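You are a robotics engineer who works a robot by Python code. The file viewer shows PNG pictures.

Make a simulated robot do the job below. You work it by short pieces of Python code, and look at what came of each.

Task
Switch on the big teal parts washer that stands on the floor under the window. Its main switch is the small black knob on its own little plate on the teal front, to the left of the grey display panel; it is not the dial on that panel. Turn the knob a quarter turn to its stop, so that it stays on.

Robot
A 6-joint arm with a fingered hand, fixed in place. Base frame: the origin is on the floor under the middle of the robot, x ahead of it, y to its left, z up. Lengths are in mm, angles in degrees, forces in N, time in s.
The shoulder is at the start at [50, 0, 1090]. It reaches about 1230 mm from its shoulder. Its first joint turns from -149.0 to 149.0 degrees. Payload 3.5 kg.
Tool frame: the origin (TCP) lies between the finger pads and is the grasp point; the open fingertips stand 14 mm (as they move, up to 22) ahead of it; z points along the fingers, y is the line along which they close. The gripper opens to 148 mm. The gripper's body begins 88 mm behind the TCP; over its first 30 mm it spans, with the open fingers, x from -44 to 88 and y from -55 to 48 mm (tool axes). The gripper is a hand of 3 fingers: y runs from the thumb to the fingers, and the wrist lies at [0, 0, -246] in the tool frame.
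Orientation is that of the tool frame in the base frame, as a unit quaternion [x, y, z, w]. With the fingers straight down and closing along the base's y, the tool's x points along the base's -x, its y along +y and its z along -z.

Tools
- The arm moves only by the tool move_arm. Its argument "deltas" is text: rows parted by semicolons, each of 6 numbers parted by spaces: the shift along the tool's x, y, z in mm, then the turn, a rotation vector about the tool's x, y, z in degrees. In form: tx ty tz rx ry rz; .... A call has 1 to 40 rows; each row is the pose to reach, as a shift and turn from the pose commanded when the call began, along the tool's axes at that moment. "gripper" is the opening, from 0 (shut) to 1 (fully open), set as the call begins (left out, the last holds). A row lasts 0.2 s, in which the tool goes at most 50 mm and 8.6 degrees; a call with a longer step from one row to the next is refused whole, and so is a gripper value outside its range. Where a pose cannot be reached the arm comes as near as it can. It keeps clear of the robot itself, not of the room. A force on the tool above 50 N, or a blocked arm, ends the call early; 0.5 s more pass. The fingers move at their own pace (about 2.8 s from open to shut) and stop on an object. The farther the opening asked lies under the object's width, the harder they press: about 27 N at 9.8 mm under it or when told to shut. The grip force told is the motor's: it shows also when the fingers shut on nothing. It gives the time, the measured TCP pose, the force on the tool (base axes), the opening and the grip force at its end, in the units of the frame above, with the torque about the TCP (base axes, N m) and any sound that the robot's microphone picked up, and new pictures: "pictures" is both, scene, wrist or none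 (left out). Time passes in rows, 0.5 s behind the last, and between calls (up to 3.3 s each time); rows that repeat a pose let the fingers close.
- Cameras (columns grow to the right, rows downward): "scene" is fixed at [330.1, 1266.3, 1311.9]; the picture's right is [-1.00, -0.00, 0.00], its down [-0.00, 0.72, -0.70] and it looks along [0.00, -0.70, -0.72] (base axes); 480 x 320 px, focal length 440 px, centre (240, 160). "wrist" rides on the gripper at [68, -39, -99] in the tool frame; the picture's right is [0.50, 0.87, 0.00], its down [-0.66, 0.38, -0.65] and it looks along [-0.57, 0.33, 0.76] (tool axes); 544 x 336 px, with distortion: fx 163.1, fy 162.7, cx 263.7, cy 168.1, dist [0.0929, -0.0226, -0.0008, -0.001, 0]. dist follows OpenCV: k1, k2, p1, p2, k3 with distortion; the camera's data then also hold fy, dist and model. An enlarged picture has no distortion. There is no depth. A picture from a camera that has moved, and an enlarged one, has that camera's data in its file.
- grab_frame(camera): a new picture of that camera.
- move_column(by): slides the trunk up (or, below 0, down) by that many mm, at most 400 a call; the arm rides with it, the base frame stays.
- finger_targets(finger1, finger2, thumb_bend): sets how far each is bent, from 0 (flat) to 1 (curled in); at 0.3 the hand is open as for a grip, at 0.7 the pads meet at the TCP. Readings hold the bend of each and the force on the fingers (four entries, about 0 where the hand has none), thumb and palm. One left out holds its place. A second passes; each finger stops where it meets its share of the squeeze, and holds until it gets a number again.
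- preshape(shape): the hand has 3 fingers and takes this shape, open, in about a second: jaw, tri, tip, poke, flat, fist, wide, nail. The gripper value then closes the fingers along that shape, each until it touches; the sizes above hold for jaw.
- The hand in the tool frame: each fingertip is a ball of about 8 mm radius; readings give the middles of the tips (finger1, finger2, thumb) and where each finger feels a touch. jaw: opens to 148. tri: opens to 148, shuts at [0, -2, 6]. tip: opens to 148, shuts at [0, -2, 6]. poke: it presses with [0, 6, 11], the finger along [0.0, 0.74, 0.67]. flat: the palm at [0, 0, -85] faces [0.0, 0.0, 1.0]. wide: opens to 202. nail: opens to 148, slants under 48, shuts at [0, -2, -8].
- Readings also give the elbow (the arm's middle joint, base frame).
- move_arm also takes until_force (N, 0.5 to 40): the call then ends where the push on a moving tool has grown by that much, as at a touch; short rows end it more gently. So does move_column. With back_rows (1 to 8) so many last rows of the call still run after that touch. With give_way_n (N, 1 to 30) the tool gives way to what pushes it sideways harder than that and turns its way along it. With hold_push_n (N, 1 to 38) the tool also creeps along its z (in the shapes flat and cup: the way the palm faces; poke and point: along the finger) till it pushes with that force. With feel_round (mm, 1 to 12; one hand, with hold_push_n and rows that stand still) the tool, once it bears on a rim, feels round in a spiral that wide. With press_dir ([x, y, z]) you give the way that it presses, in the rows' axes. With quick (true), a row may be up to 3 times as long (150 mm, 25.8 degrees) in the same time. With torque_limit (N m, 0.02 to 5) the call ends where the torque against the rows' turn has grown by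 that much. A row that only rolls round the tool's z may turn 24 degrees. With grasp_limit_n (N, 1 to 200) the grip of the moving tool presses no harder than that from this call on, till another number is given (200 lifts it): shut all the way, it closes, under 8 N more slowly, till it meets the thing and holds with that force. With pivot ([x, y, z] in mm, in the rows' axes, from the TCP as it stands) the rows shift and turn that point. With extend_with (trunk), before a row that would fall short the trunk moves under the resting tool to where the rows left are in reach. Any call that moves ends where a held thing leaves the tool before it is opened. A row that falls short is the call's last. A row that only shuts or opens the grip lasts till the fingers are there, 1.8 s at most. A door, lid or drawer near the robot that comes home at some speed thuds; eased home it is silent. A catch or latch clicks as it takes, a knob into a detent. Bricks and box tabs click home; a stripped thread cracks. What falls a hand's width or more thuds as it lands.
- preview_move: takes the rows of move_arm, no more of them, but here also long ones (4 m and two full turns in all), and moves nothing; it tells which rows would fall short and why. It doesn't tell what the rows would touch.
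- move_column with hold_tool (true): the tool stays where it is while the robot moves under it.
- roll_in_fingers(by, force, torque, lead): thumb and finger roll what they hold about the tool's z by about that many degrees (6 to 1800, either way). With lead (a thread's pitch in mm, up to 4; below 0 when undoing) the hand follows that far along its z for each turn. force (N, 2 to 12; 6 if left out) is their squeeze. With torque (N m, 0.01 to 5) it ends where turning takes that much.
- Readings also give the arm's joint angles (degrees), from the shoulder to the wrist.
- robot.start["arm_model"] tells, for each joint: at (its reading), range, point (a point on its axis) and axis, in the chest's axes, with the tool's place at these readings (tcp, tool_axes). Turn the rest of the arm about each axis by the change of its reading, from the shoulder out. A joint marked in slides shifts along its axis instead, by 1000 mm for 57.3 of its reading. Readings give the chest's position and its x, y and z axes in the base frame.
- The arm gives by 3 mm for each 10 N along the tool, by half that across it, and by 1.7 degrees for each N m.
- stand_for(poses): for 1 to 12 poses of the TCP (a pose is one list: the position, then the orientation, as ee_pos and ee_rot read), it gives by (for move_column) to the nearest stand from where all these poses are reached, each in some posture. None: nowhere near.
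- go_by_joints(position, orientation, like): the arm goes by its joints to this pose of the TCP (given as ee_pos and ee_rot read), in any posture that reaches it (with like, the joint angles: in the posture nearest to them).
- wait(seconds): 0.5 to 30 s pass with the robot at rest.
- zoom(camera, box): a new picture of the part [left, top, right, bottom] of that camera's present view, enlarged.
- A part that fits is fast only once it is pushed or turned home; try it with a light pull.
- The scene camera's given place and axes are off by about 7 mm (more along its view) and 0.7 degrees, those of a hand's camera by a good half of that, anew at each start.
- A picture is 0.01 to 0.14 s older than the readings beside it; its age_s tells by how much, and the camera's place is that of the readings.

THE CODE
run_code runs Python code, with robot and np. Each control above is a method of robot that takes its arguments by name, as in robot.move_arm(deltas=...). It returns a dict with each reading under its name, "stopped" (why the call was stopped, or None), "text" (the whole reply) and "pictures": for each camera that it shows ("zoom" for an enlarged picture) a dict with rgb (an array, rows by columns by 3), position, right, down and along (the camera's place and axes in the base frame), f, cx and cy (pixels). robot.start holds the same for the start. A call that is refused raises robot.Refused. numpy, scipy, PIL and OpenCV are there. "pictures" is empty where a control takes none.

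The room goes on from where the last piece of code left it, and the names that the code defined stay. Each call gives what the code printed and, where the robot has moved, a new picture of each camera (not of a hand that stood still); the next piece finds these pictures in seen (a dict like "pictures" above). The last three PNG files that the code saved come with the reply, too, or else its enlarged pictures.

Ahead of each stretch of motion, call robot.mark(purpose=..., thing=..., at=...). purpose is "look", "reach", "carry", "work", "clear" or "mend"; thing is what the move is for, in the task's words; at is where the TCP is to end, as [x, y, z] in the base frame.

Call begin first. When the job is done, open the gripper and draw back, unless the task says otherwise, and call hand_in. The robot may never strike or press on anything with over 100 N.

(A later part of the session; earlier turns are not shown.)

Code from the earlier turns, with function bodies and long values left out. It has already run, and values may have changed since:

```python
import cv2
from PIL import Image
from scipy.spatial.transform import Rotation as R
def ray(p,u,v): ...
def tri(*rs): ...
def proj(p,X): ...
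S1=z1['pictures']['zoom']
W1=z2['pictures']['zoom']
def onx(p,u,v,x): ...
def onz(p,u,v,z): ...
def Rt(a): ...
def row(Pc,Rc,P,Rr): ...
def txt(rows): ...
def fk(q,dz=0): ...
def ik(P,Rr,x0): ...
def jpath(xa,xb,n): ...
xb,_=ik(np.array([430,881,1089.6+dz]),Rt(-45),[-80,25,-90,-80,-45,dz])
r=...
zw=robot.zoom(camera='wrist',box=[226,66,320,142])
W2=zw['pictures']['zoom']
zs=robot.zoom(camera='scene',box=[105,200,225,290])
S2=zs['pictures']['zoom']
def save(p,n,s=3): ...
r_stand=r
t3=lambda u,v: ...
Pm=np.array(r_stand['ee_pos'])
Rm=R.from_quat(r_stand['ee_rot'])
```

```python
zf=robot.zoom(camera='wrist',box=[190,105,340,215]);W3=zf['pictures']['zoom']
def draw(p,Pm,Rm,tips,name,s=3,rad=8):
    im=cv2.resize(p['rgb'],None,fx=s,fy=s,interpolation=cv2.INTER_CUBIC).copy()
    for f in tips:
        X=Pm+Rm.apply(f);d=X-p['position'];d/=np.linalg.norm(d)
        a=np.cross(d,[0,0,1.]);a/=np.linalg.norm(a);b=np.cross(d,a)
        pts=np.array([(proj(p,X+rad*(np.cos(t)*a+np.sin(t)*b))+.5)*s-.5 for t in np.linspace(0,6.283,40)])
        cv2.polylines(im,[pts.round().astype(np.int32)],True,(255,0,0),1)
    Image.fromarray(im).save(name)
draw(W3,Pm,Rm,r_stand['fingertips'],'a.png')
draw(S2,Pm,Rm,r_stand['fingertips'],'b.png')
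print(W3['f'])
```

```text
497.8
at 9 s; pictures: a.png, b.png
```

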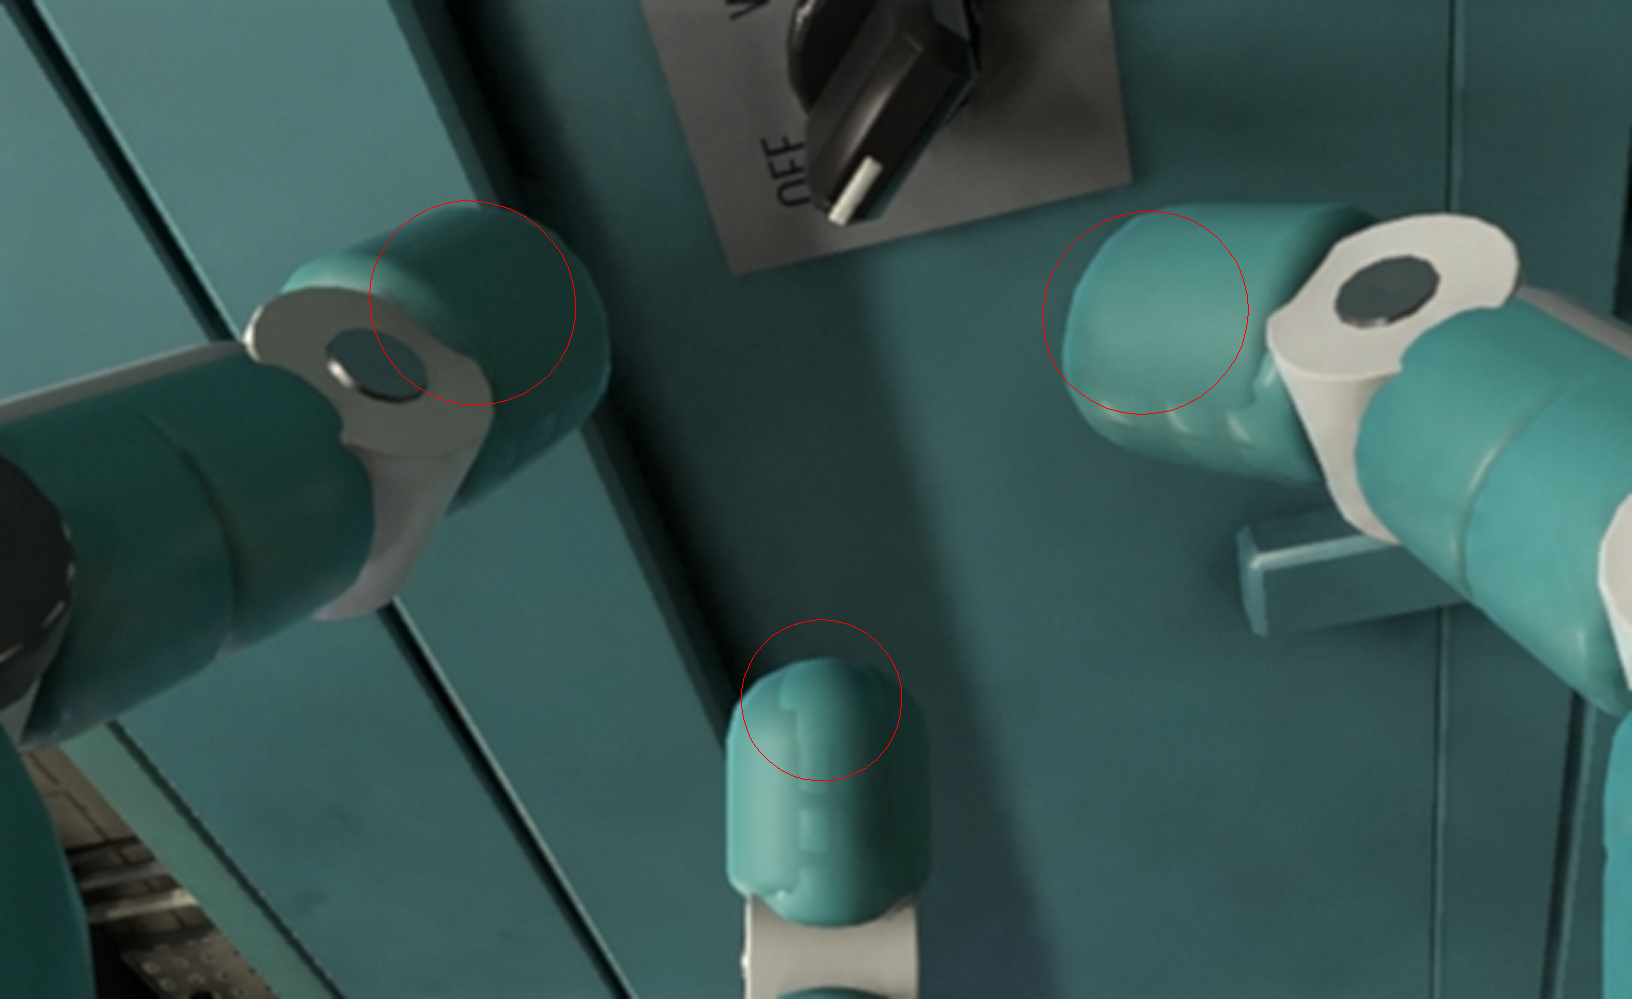

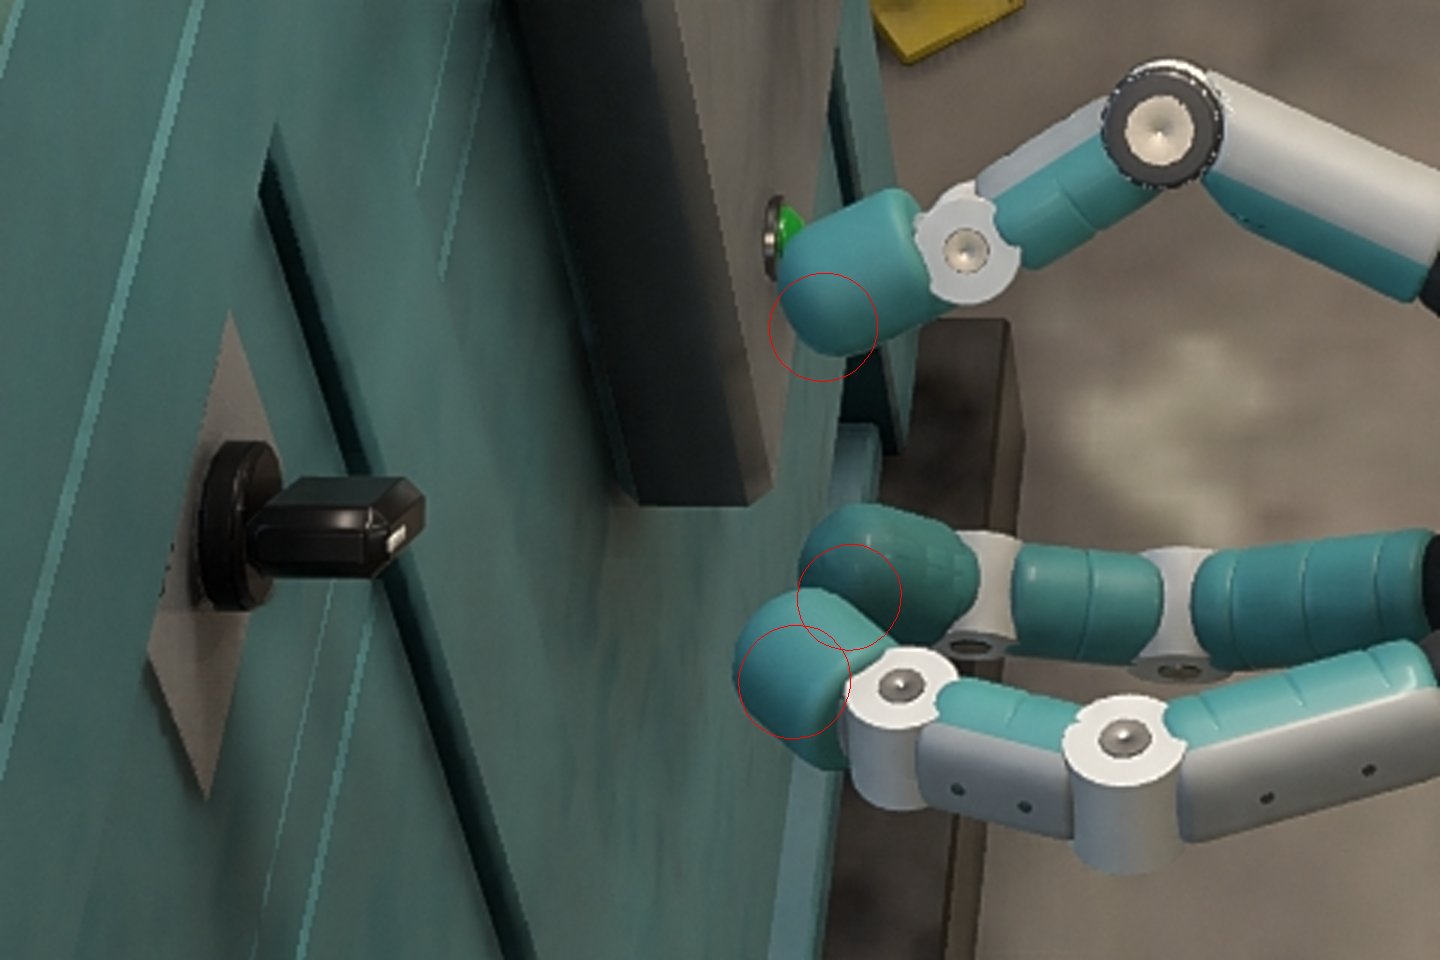

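```python
def corr(p,dr,dd):
    q=dict(p);q['position']=np.array(p['position'])+dr*p['right']+dd*p['down'];return q
W2c=corr(W2,-1.0,-2.6);S1c=corr(S1,-0.7,3.4)
A,ea=tri(ray(S1c,*t3(511,884)),ray(W2c,*t3(1180,771)))
B,eb=tri(ray(S1c,*t3(783,500)),ray(W2c,*t3(741,830)))
print(A,ea,B,eb)
C=np.mean([onx(W2c,*t3(*s),A[0]) for s in [(384,303),(1093,98),(1180,771),(586,911)]],0);print('centre',C)
assert abs(C[1]-881)<4 and abs(C[2]-699)<4 and abs(B[0]-499)<3
G=np.array([B[0]+3.5,C[1],C[2]])
robot.mark(purpose='reach',thing='main switch knob of the parts washer',at=list(G.round(1)))
r=robot.move_column(by=round(float(G[2]-707.8),1));print(r['ee_pos'],r['chest position'])
d=Rt(-45).inv().apply([G[0]-430,G[1]-881,0])
rows=[np.r_[d*t,0,0,0] for t in np.linspace(0,1,9)[1:]]
r=robot.move_arm(deltas=txt(rows),until_force=6,pictures='both');print(r['text'])
zw=robot.zoom(camera='wrist',box=[190,105,340,215]);W4=zw['pictures']['zoom']
zs=robot.zoom(camera='scene',box=[100,215,190,285]);S4=zs['pictures']['zoom']
save(W4,'a.png',2);save(S4,'b.png',2)
```

```text
[530.15 909.41 669.69] [0.9, 0.9] [499.6  888.9  708.25] [0.9, 0.9]
centre [530.15 880.64 698.62]
[431.4, 881.4, 698.4] [0.4, 0.6, 698.4]
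t: 13.5
ee_pos: [501.8, 883.2, 698.1]
ee_rot: [-0.271, 0.654, -0.27, 0.653]
contact_force: [0.2, 0.5, 0.2]
torque: [0.0, -0.01, -0.04]
opening: 45.9
finger_force: 0.0
shape: jaw
bend: [0.58, 0.58, 0.57]
finger forces: [0.0, 0.1, 0.0, 0.0, 0.0, 0.0]
fingertips: [[25.3, 15.5, 6.1], [-25.9, 15.6, 6.5], [-0.5, -31.2, 6.2]]
joint angles: [-76.8, 0.0, 11.2, 15.5, -89.8, -76.8, -45.0]
elbow: [235.4, 781.3, 699.3]
joints allow a turn about the tool's z of: [210.0, -120.0]
trunk travel left (down, up): [-214.0, 756.0]
chest position: [0.4, 0.7, 698.5]
chest axes: [[1.0, 0.0, 0.0], [0.0, 1.0, -0.0002], [0.0, 0.0002, 1.0]]
at 14 s; pictures: scene, wrist, a.png, b.png
```

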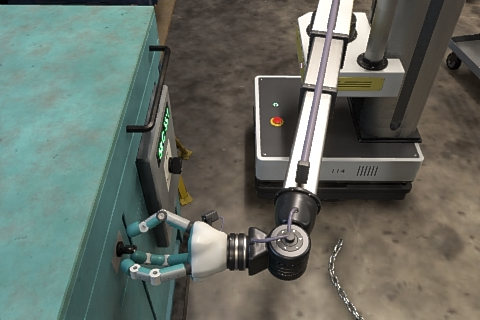

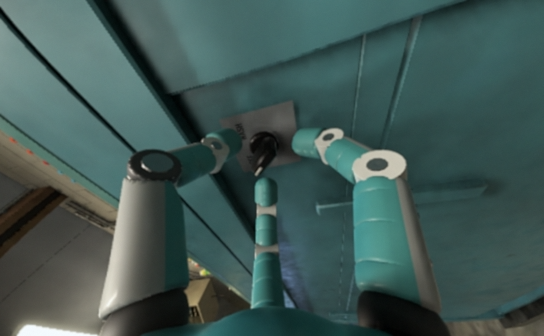

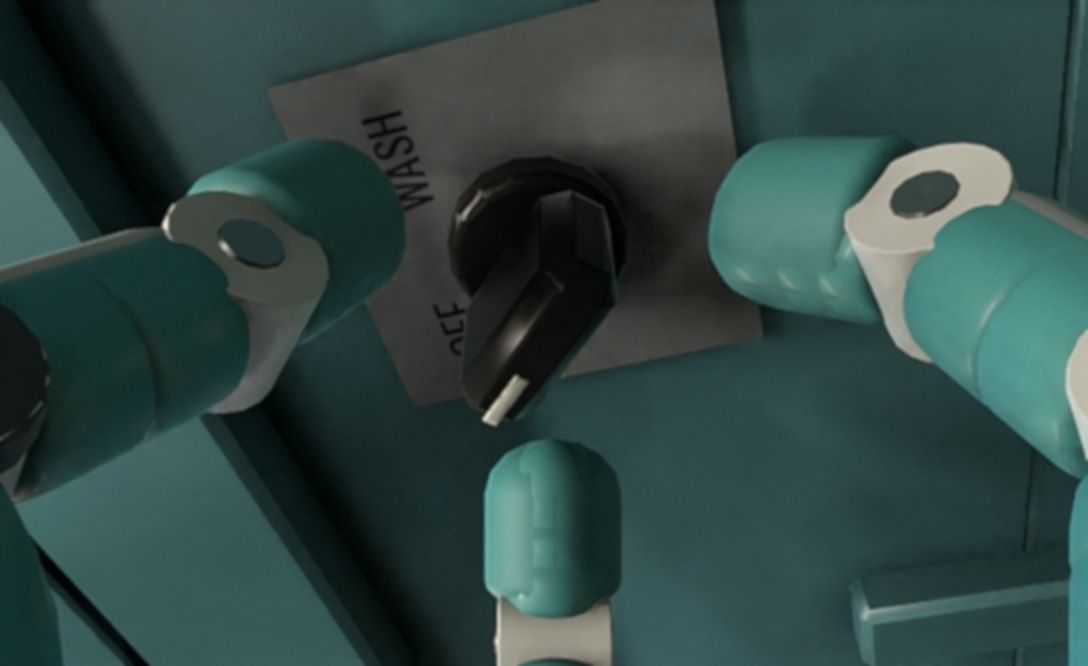

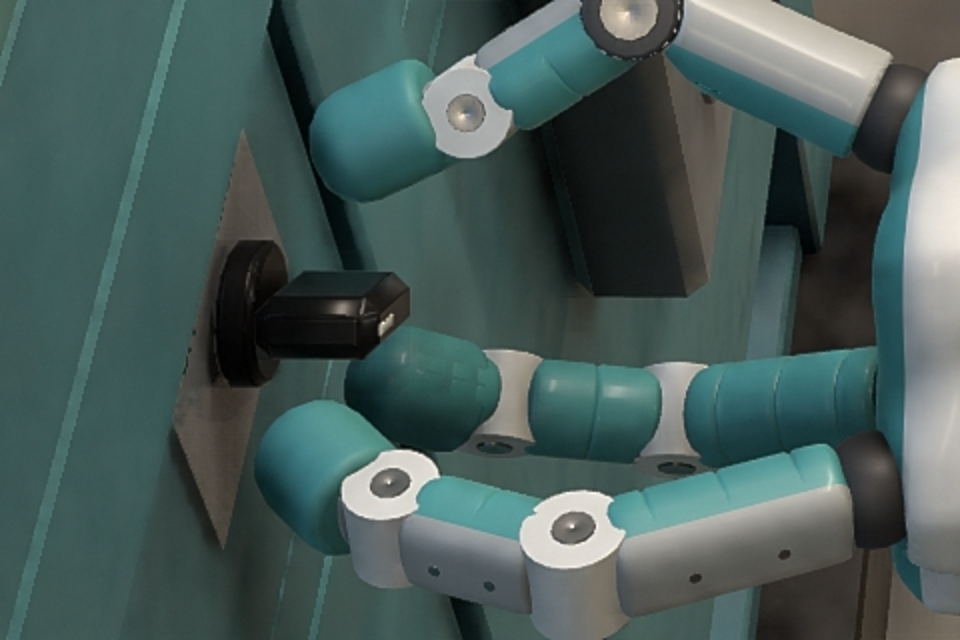

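```python
r_in=r
t2=lambda u,v:((u+.5)/2-.5,(v+.5)/2-.5)
W4c=corr(W4,-1.0,-2.6)
Pm=np.array(r['ee_pos']);Rm=R.from_quat(r['ee_rot'])
for a,b,s in [((384,303),(268,88),None),((1180,771),(762,337),(511,884)),((586,911),(415,405),None),((741,830),(490,422),(783,500)),((795,742),(521,379),(806,478))]:
    rs=[ray(W2c,*t3(*a)),ray(W4c,*t2(*b))]
    X,e=tri(*rs);print(X,e)
    if s: X,e=tri(rs[1],ray(S1c,*t3(*s)));print('  with scene',X,e,Rm.inv().apply(X-Pm))
for x in (528,530,532):
    c=[onx(W4c,*t2(*s),x) for s in [(268,88),(762,337),(415,405)]]
    cc=(c[0]+c[1])/2;print(x,cc,np.linalg.norm(c[0]-c[2]),np.linalg.norm(c[1]-c[2]),Rm.inv().apply(cc-Pm))
print(fk(r['joint angles'],-391.2)[0])
```

```text
[538.81 852.34 730.26] [0.9, 0.9]
[540.29 915.68 668.43] [0.3, 0.3]
  with scene [530.98 908.08 669.34] [0.2, 0.2] [ 2.74 37.87 29.25]
[539.6  914.73 730.71] [0.7, 0.7]
[506.98 893.22 709.12] [0.6, 0.6]
  with scene [500.36 887.23 707.56] [0.2, 0.2] [-9.54 -3.83 -1.46]
[506.54 886.37 702.75] [0.6, 0.6]
  with scene [500.12 880.96 701.67] [0.2, 0.2] [-0.94 -4.1  -1.69]
528 [528.   876.46 698.15] 57.05143212818656 57.02378164380715 [ 4.71 -4.85 26.19]
530 [530.   877.67 698.45] 57.98672297302853 57.958619191616485 [ 3.64 -4.22 28.2 ]
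532 [532.   878.87 698.76] 58.92201381787061 58.89345673942582 [ 2.57 -3.58 30.2 ]
[502.92 882.89 697.62]
at 14 s; pictures: none, as the robot has not moved
```

```python
robot.mark(purpose='reach',thing='main switch knob of the parts washer',at=[503.5,879.5,698.5])
d=Rt(-45).inv().apply([1.5,-3.5,0])
r=robot.move_arm(deltas=txt([np.r_[d,0,0,0]]*6),gripper=0,pictures='both');print(r['text'])
zw=robot.zoom(camera='wrist',box=[190,105,340,215]);W5=zw['pictures']['zoom']
zs=robot.zoom(camera='scene',box=[100,215,190,285]);S5=zs['pictures']['zoom']
save(W5,'a.png',2);save(S5,'b.png',2)
```

```text
t: 15.2
ee_pos: [503.6, 877.4, 698.5]
ee_rot: [-0.271, 0.654, -0.27, 0.652]
contact_force: [-0.6, -1.0, -0.7]
mean force: [-0.2, 0.45, -0.26]
torque: [0.01, -0.02, 0.01]
opening: 15.9
finger_force: 4.7
shape: jaw
bend: [0.64, 0.61, 0.69]
finger forces: [0.4, 0.4, 0.0, 0.0, 1.4, 0.0]
fingertips: [[15.3, 9.5, 6.3], [-21.3, 12.1, 5.1], [0.5, -12.7, 7.5]]
touch: [[10.4, 5.5, 5.7], [-17.5, 6.4, 6.3], [0.4, -4.7, 7.4]]
joint angles: [-76.7, 0.0, 11.1, 15.3, -89.8, -76.6, -45.1]
elbow: [236.1, 783.0, 697.6]
joints allow a turn about the tool's z of: [210.0, -120.0]
trunk travel left (down, up): [-214.0, 756.0]
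chest position: [0.4, 0.6, 698.6]
chest axes: [[1.0, 0.0, 0.0], [0.0, 1.0, -0.0002], [0.0, 0.0002, 1.0]]
at 15 s; pictures: scene, wrist, a.png, b.png
```

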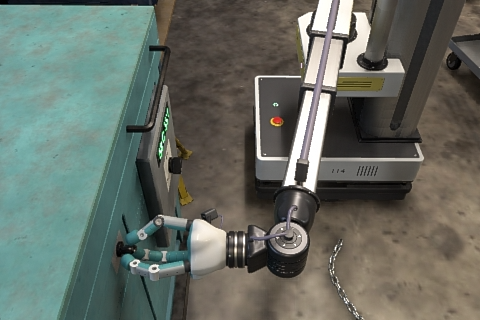

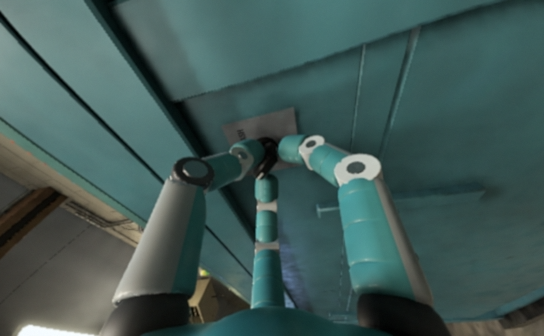

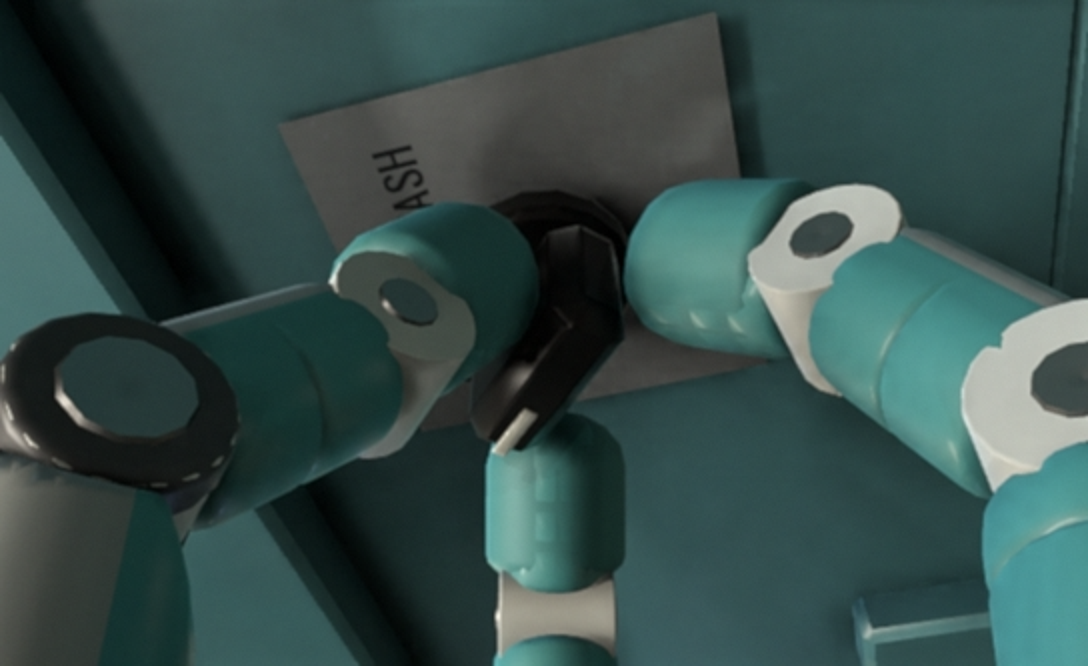

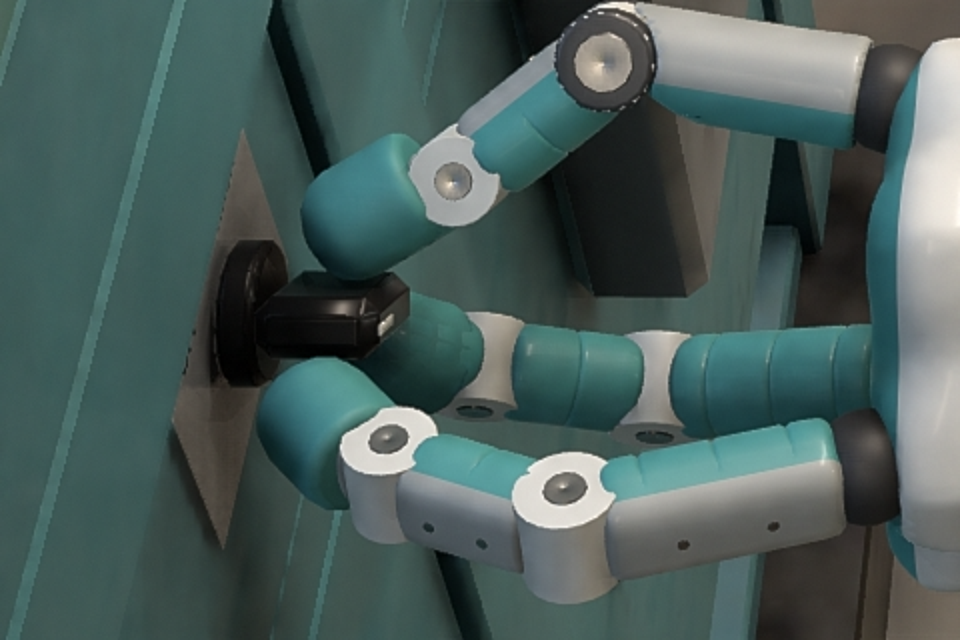

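```python
off=np.array([0,-3.0,-1.2])   # TCP minus knob axis, base frame
def turn_pose(a):
    s=R.from_rotvec([np.radians(a),0,0]).apply(off)-off
    tilt=R.from_rotvec([0,-s[2]/246,0])   # keeps the wrist at its height
    return s,tilt*Rt(-45+a)
def turn_rows(a0,angs):
    s0,Ra=turn_pose(a0)
    return [row(s0,Ra,*turn_pose(a)) for a in angs]
angs=[0,4,11,18,26,34,42,50,58,66,73,79,84,88,91,94,96,98,100]
rows=turn_rows(0,angs)
print(robot.preview_move(deltas=txt(rows))['text'])
robot.mark(purpose='work',thing='main switch knob of the parts washer',at=[503.5,881.5,697])
r=robot.move_arm(deltas=txt(rows),torque_limit=0.4,pictures='both');print(r['text'])
zw=robot.zoom(camera='wrist',box=[190,105,340,215]);W6=zw['pictures']['zoom']
zs=robot.zoom(camera='scene',box=[100,215,190,285]);S6=zs['pictures']['zoom']
save(W6,'a.png',2);save(S6,'b.png',2)
```

```text
every row is in reach
fingertips at the last pose, as now bent (base frame): [[511.0, 900.0, 695.0], [511.0, 872.0, 719.0], [512.0, 875.0, 687.0]]
t: 20.7
ee_pos: [505.4, 884.2, 696.7]
ee_rot: [0.324, 0.631, 0.322, 0.627]
contact_force: [2.2, 0.7, 0.5]
torque: [-0.35, 0.0, -0.07]
opening: 16.0
finger_force: 27.2
shape: jaw
bend: [0.7, 0.7, 0.67]
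finger forces: [19.8, 24.9, 0.0, 0.0, 31.6, 0.0]
fingertips: [[13.0, 0.2, 2.2], [-7.5, 10.8, 2.3], [0.1, -10.4, 4.4]]
touch: [[8.3, 1.0, 3.3], [-7.1, 7.4, 4.0], [0.8, -5.7, 3.8]]
joint angles: [-76.6, 0.0, 11.4, 15.4, -89.6, -76.7, 54.3]
elbow: [236.2, 785.2, 699.4]
joints allow a turn about the tool's z of: [110.0, -220.0]
trunk travel left (down, up): [-214.0, 756.0]
chest position: [0.5, 0.9, 698.5]
chest axes: [[1.0, -0.0001, -0.0002], [0.0001, 1.0, -0.0006], [0.0002, 0.0006, 1.0]]
heard: click
at 21 s; pictures: scene, wrist, a.png, b.png
```

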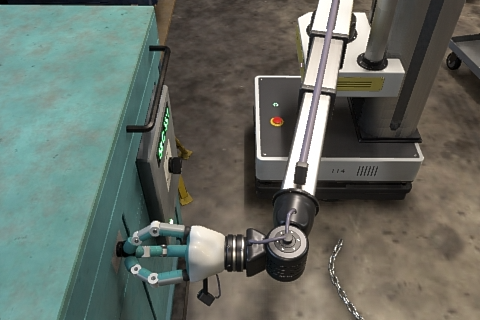

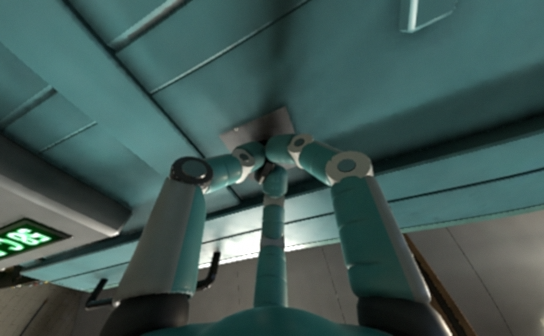

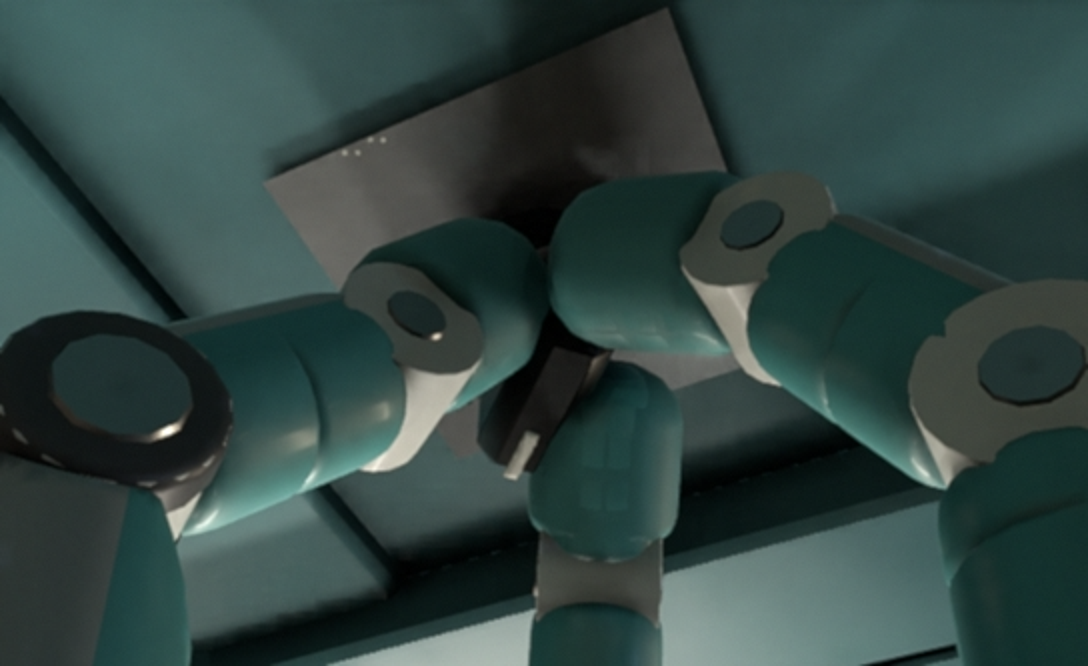

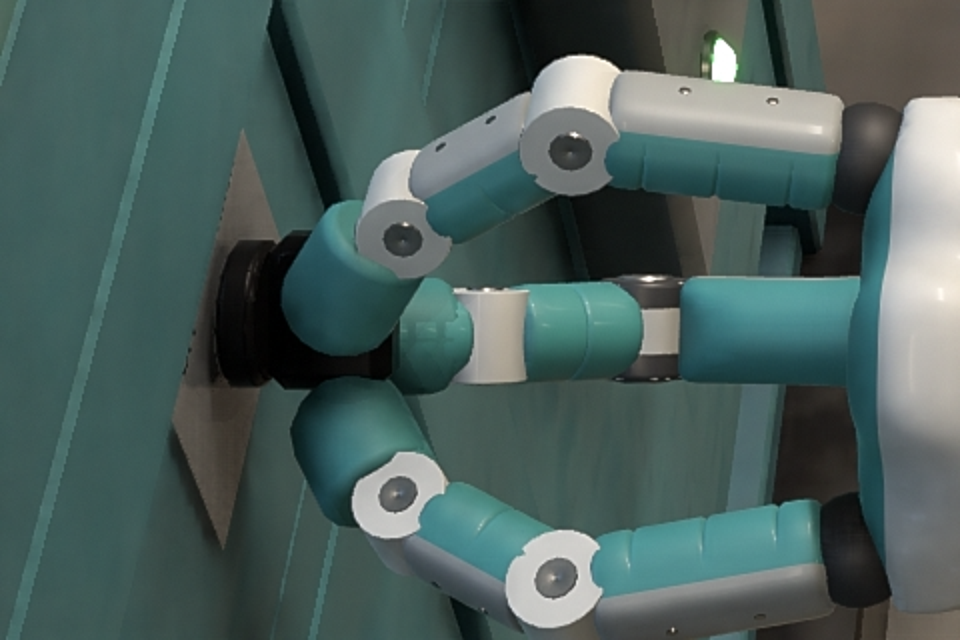

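```python
W6c=corr(W6,-1.0,-2.6)
a=onx(W6c,*t2(510,478),499.6);b=onx(W6c,*t2(531,434),499.6);v=a-b
ang=np.degrees(np.arctan2(-v[1],v[2]));print('pointer, clockwise from up',ang)
assert 38<ang<55
robot.mark(purpose='clear',thing='main switch knob of the parts washer',at=[385,883,698])
r=robot.move_arm(deltas=txt([np.zeros(6)]),gripper=0.32);print(r['opening'],r['finger forces'],r['fingertips'],r['stopped'])
if r['opening']>35:
    s1,R1=turn_pose(100)
    rows=[]
    for dd in (8,24,48,75,100,115,120):
        t=dd/120;s=np.array([-dd,0,-s1[2]*t]);Rr=R.from_rotvec([0,-s1[2]*(1-t)/246,0])*Rt(55)
        rows.append(row(np.zeros(3),R1,s,Rr))
    r=robot.move_arm(deltas=txt(rows),pictures='both');print(r['text'])
```

```text
pointer, clockwise from up 43.64389322850955
48.4 [0.1, 0.0, 0.0, 0.0, 0.1, 0.0] [[27.4, 15.6, 5.7], [-29.1, 17.1, 6.4], [-0.4, -32.6, 6.7]] None
t: 24.2
ee_pos: [383.8, 880.1, 699.1]
ee_rot: [0.326, 0.628, 0.326, 0.627]
contact_force: [0.9, -0.9, 0.4]
torque: [-0.01, 0.03, -0.02]
opening: 47.8
finger_force: 0.1
shape: jaw
bend: [0.57, 0.57, 0.57]
finger forces: [0.0, 0.0, 0.0, 0.0, 0.0, 0.1]
fingertips: [[27.4, 15.6, 5.7], [-27.7, 15.0, 6.2], [-0.4, -32.6, 6.7]]
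joint angles: [-84.3, 0.0, 10.8, 14.6, -90.0, -84.3, 54.9]
elbow: [130.6, 776.6, 697.6]
joints allow a turn about the tool's z of: [110.0, -220.0]
trunk travel left (down, up): [-214.0, 756.0]
chest position: [0.4, 0.7, 698.5]
chest axes: [[1.0, 0.0, 0.0], [0.0, 1.0, -0.0002], [0.0, 0.0002, 1.0]]
at 24 s; pictures: scene, wrist
```

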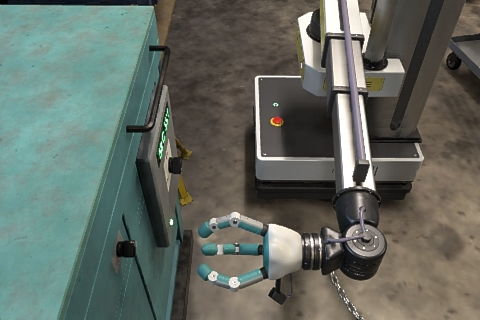

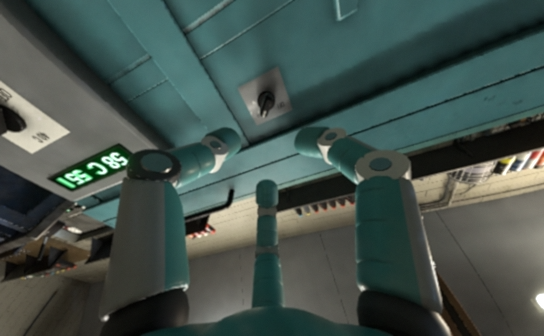

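```python
zw=robot.zoom(camera='wrist',box=[222,62,312,128]);W7=zw['pictures']['zoom']
zs=robot.zoom(camera='scene',box=[100,130,220,290]);S7=zs['pictures']['zoom']
save(W7,'a.png',2);save(S7,'b.png',2)
g=W7['rgb'].astype(float).mean(2);W7c=corr(W7,-1.0,-2.6)
print(W7['rgb'].shape)
```

```text
(333, 544, 3)
at 24 s; pictures: a.png, b.png
```

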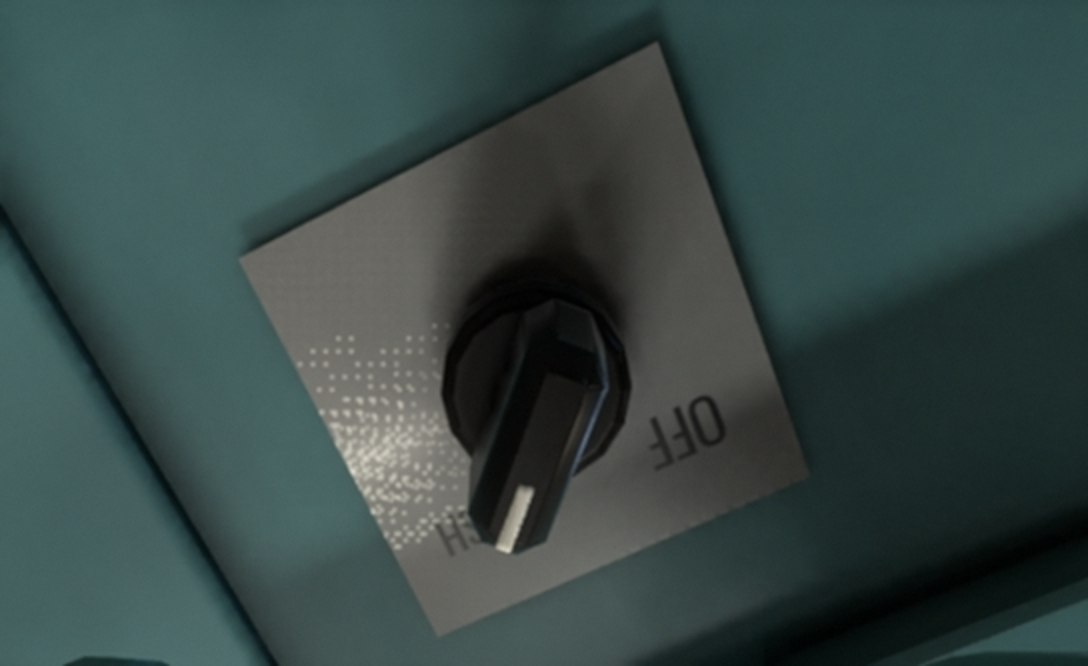

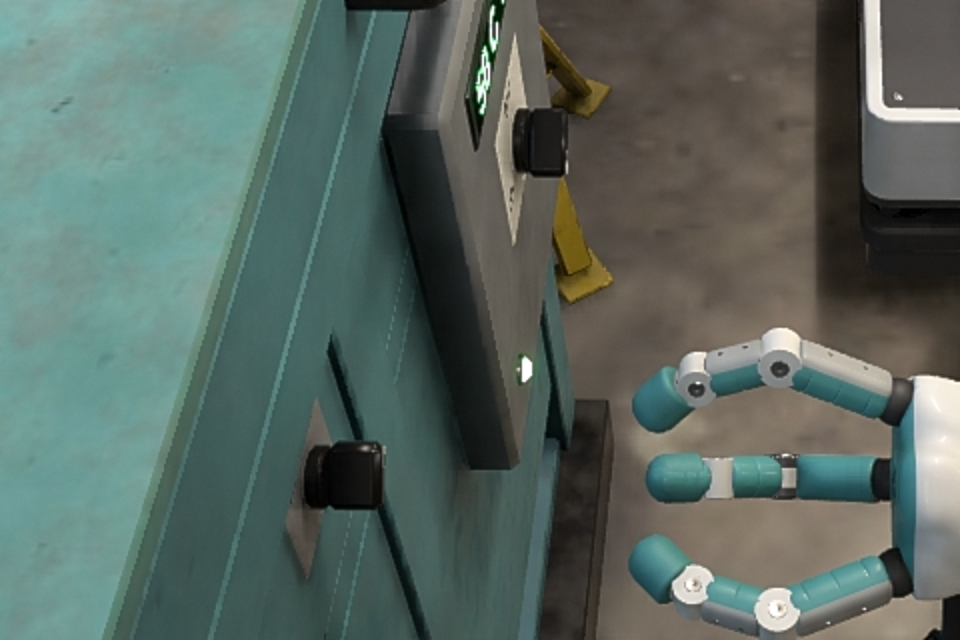

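```python
def pa(p,t,o,i):
    v=onx(p,*t(*o),499.6)-onx(p,*t(*i),499.6);return np.degrees(np.arctan2(-v[1],v[2]))
print('before',pa(W2c,t3,(741,830),(893,591)),'after',pa(W7c,t2,(504,551),(565,380)))
```

```text
before -45.60096707910507 after 43.817806756822556
at 24 s; pictures: none, as the robot has not moved
```

Request:
hand_in()

```text
Handed in.
```

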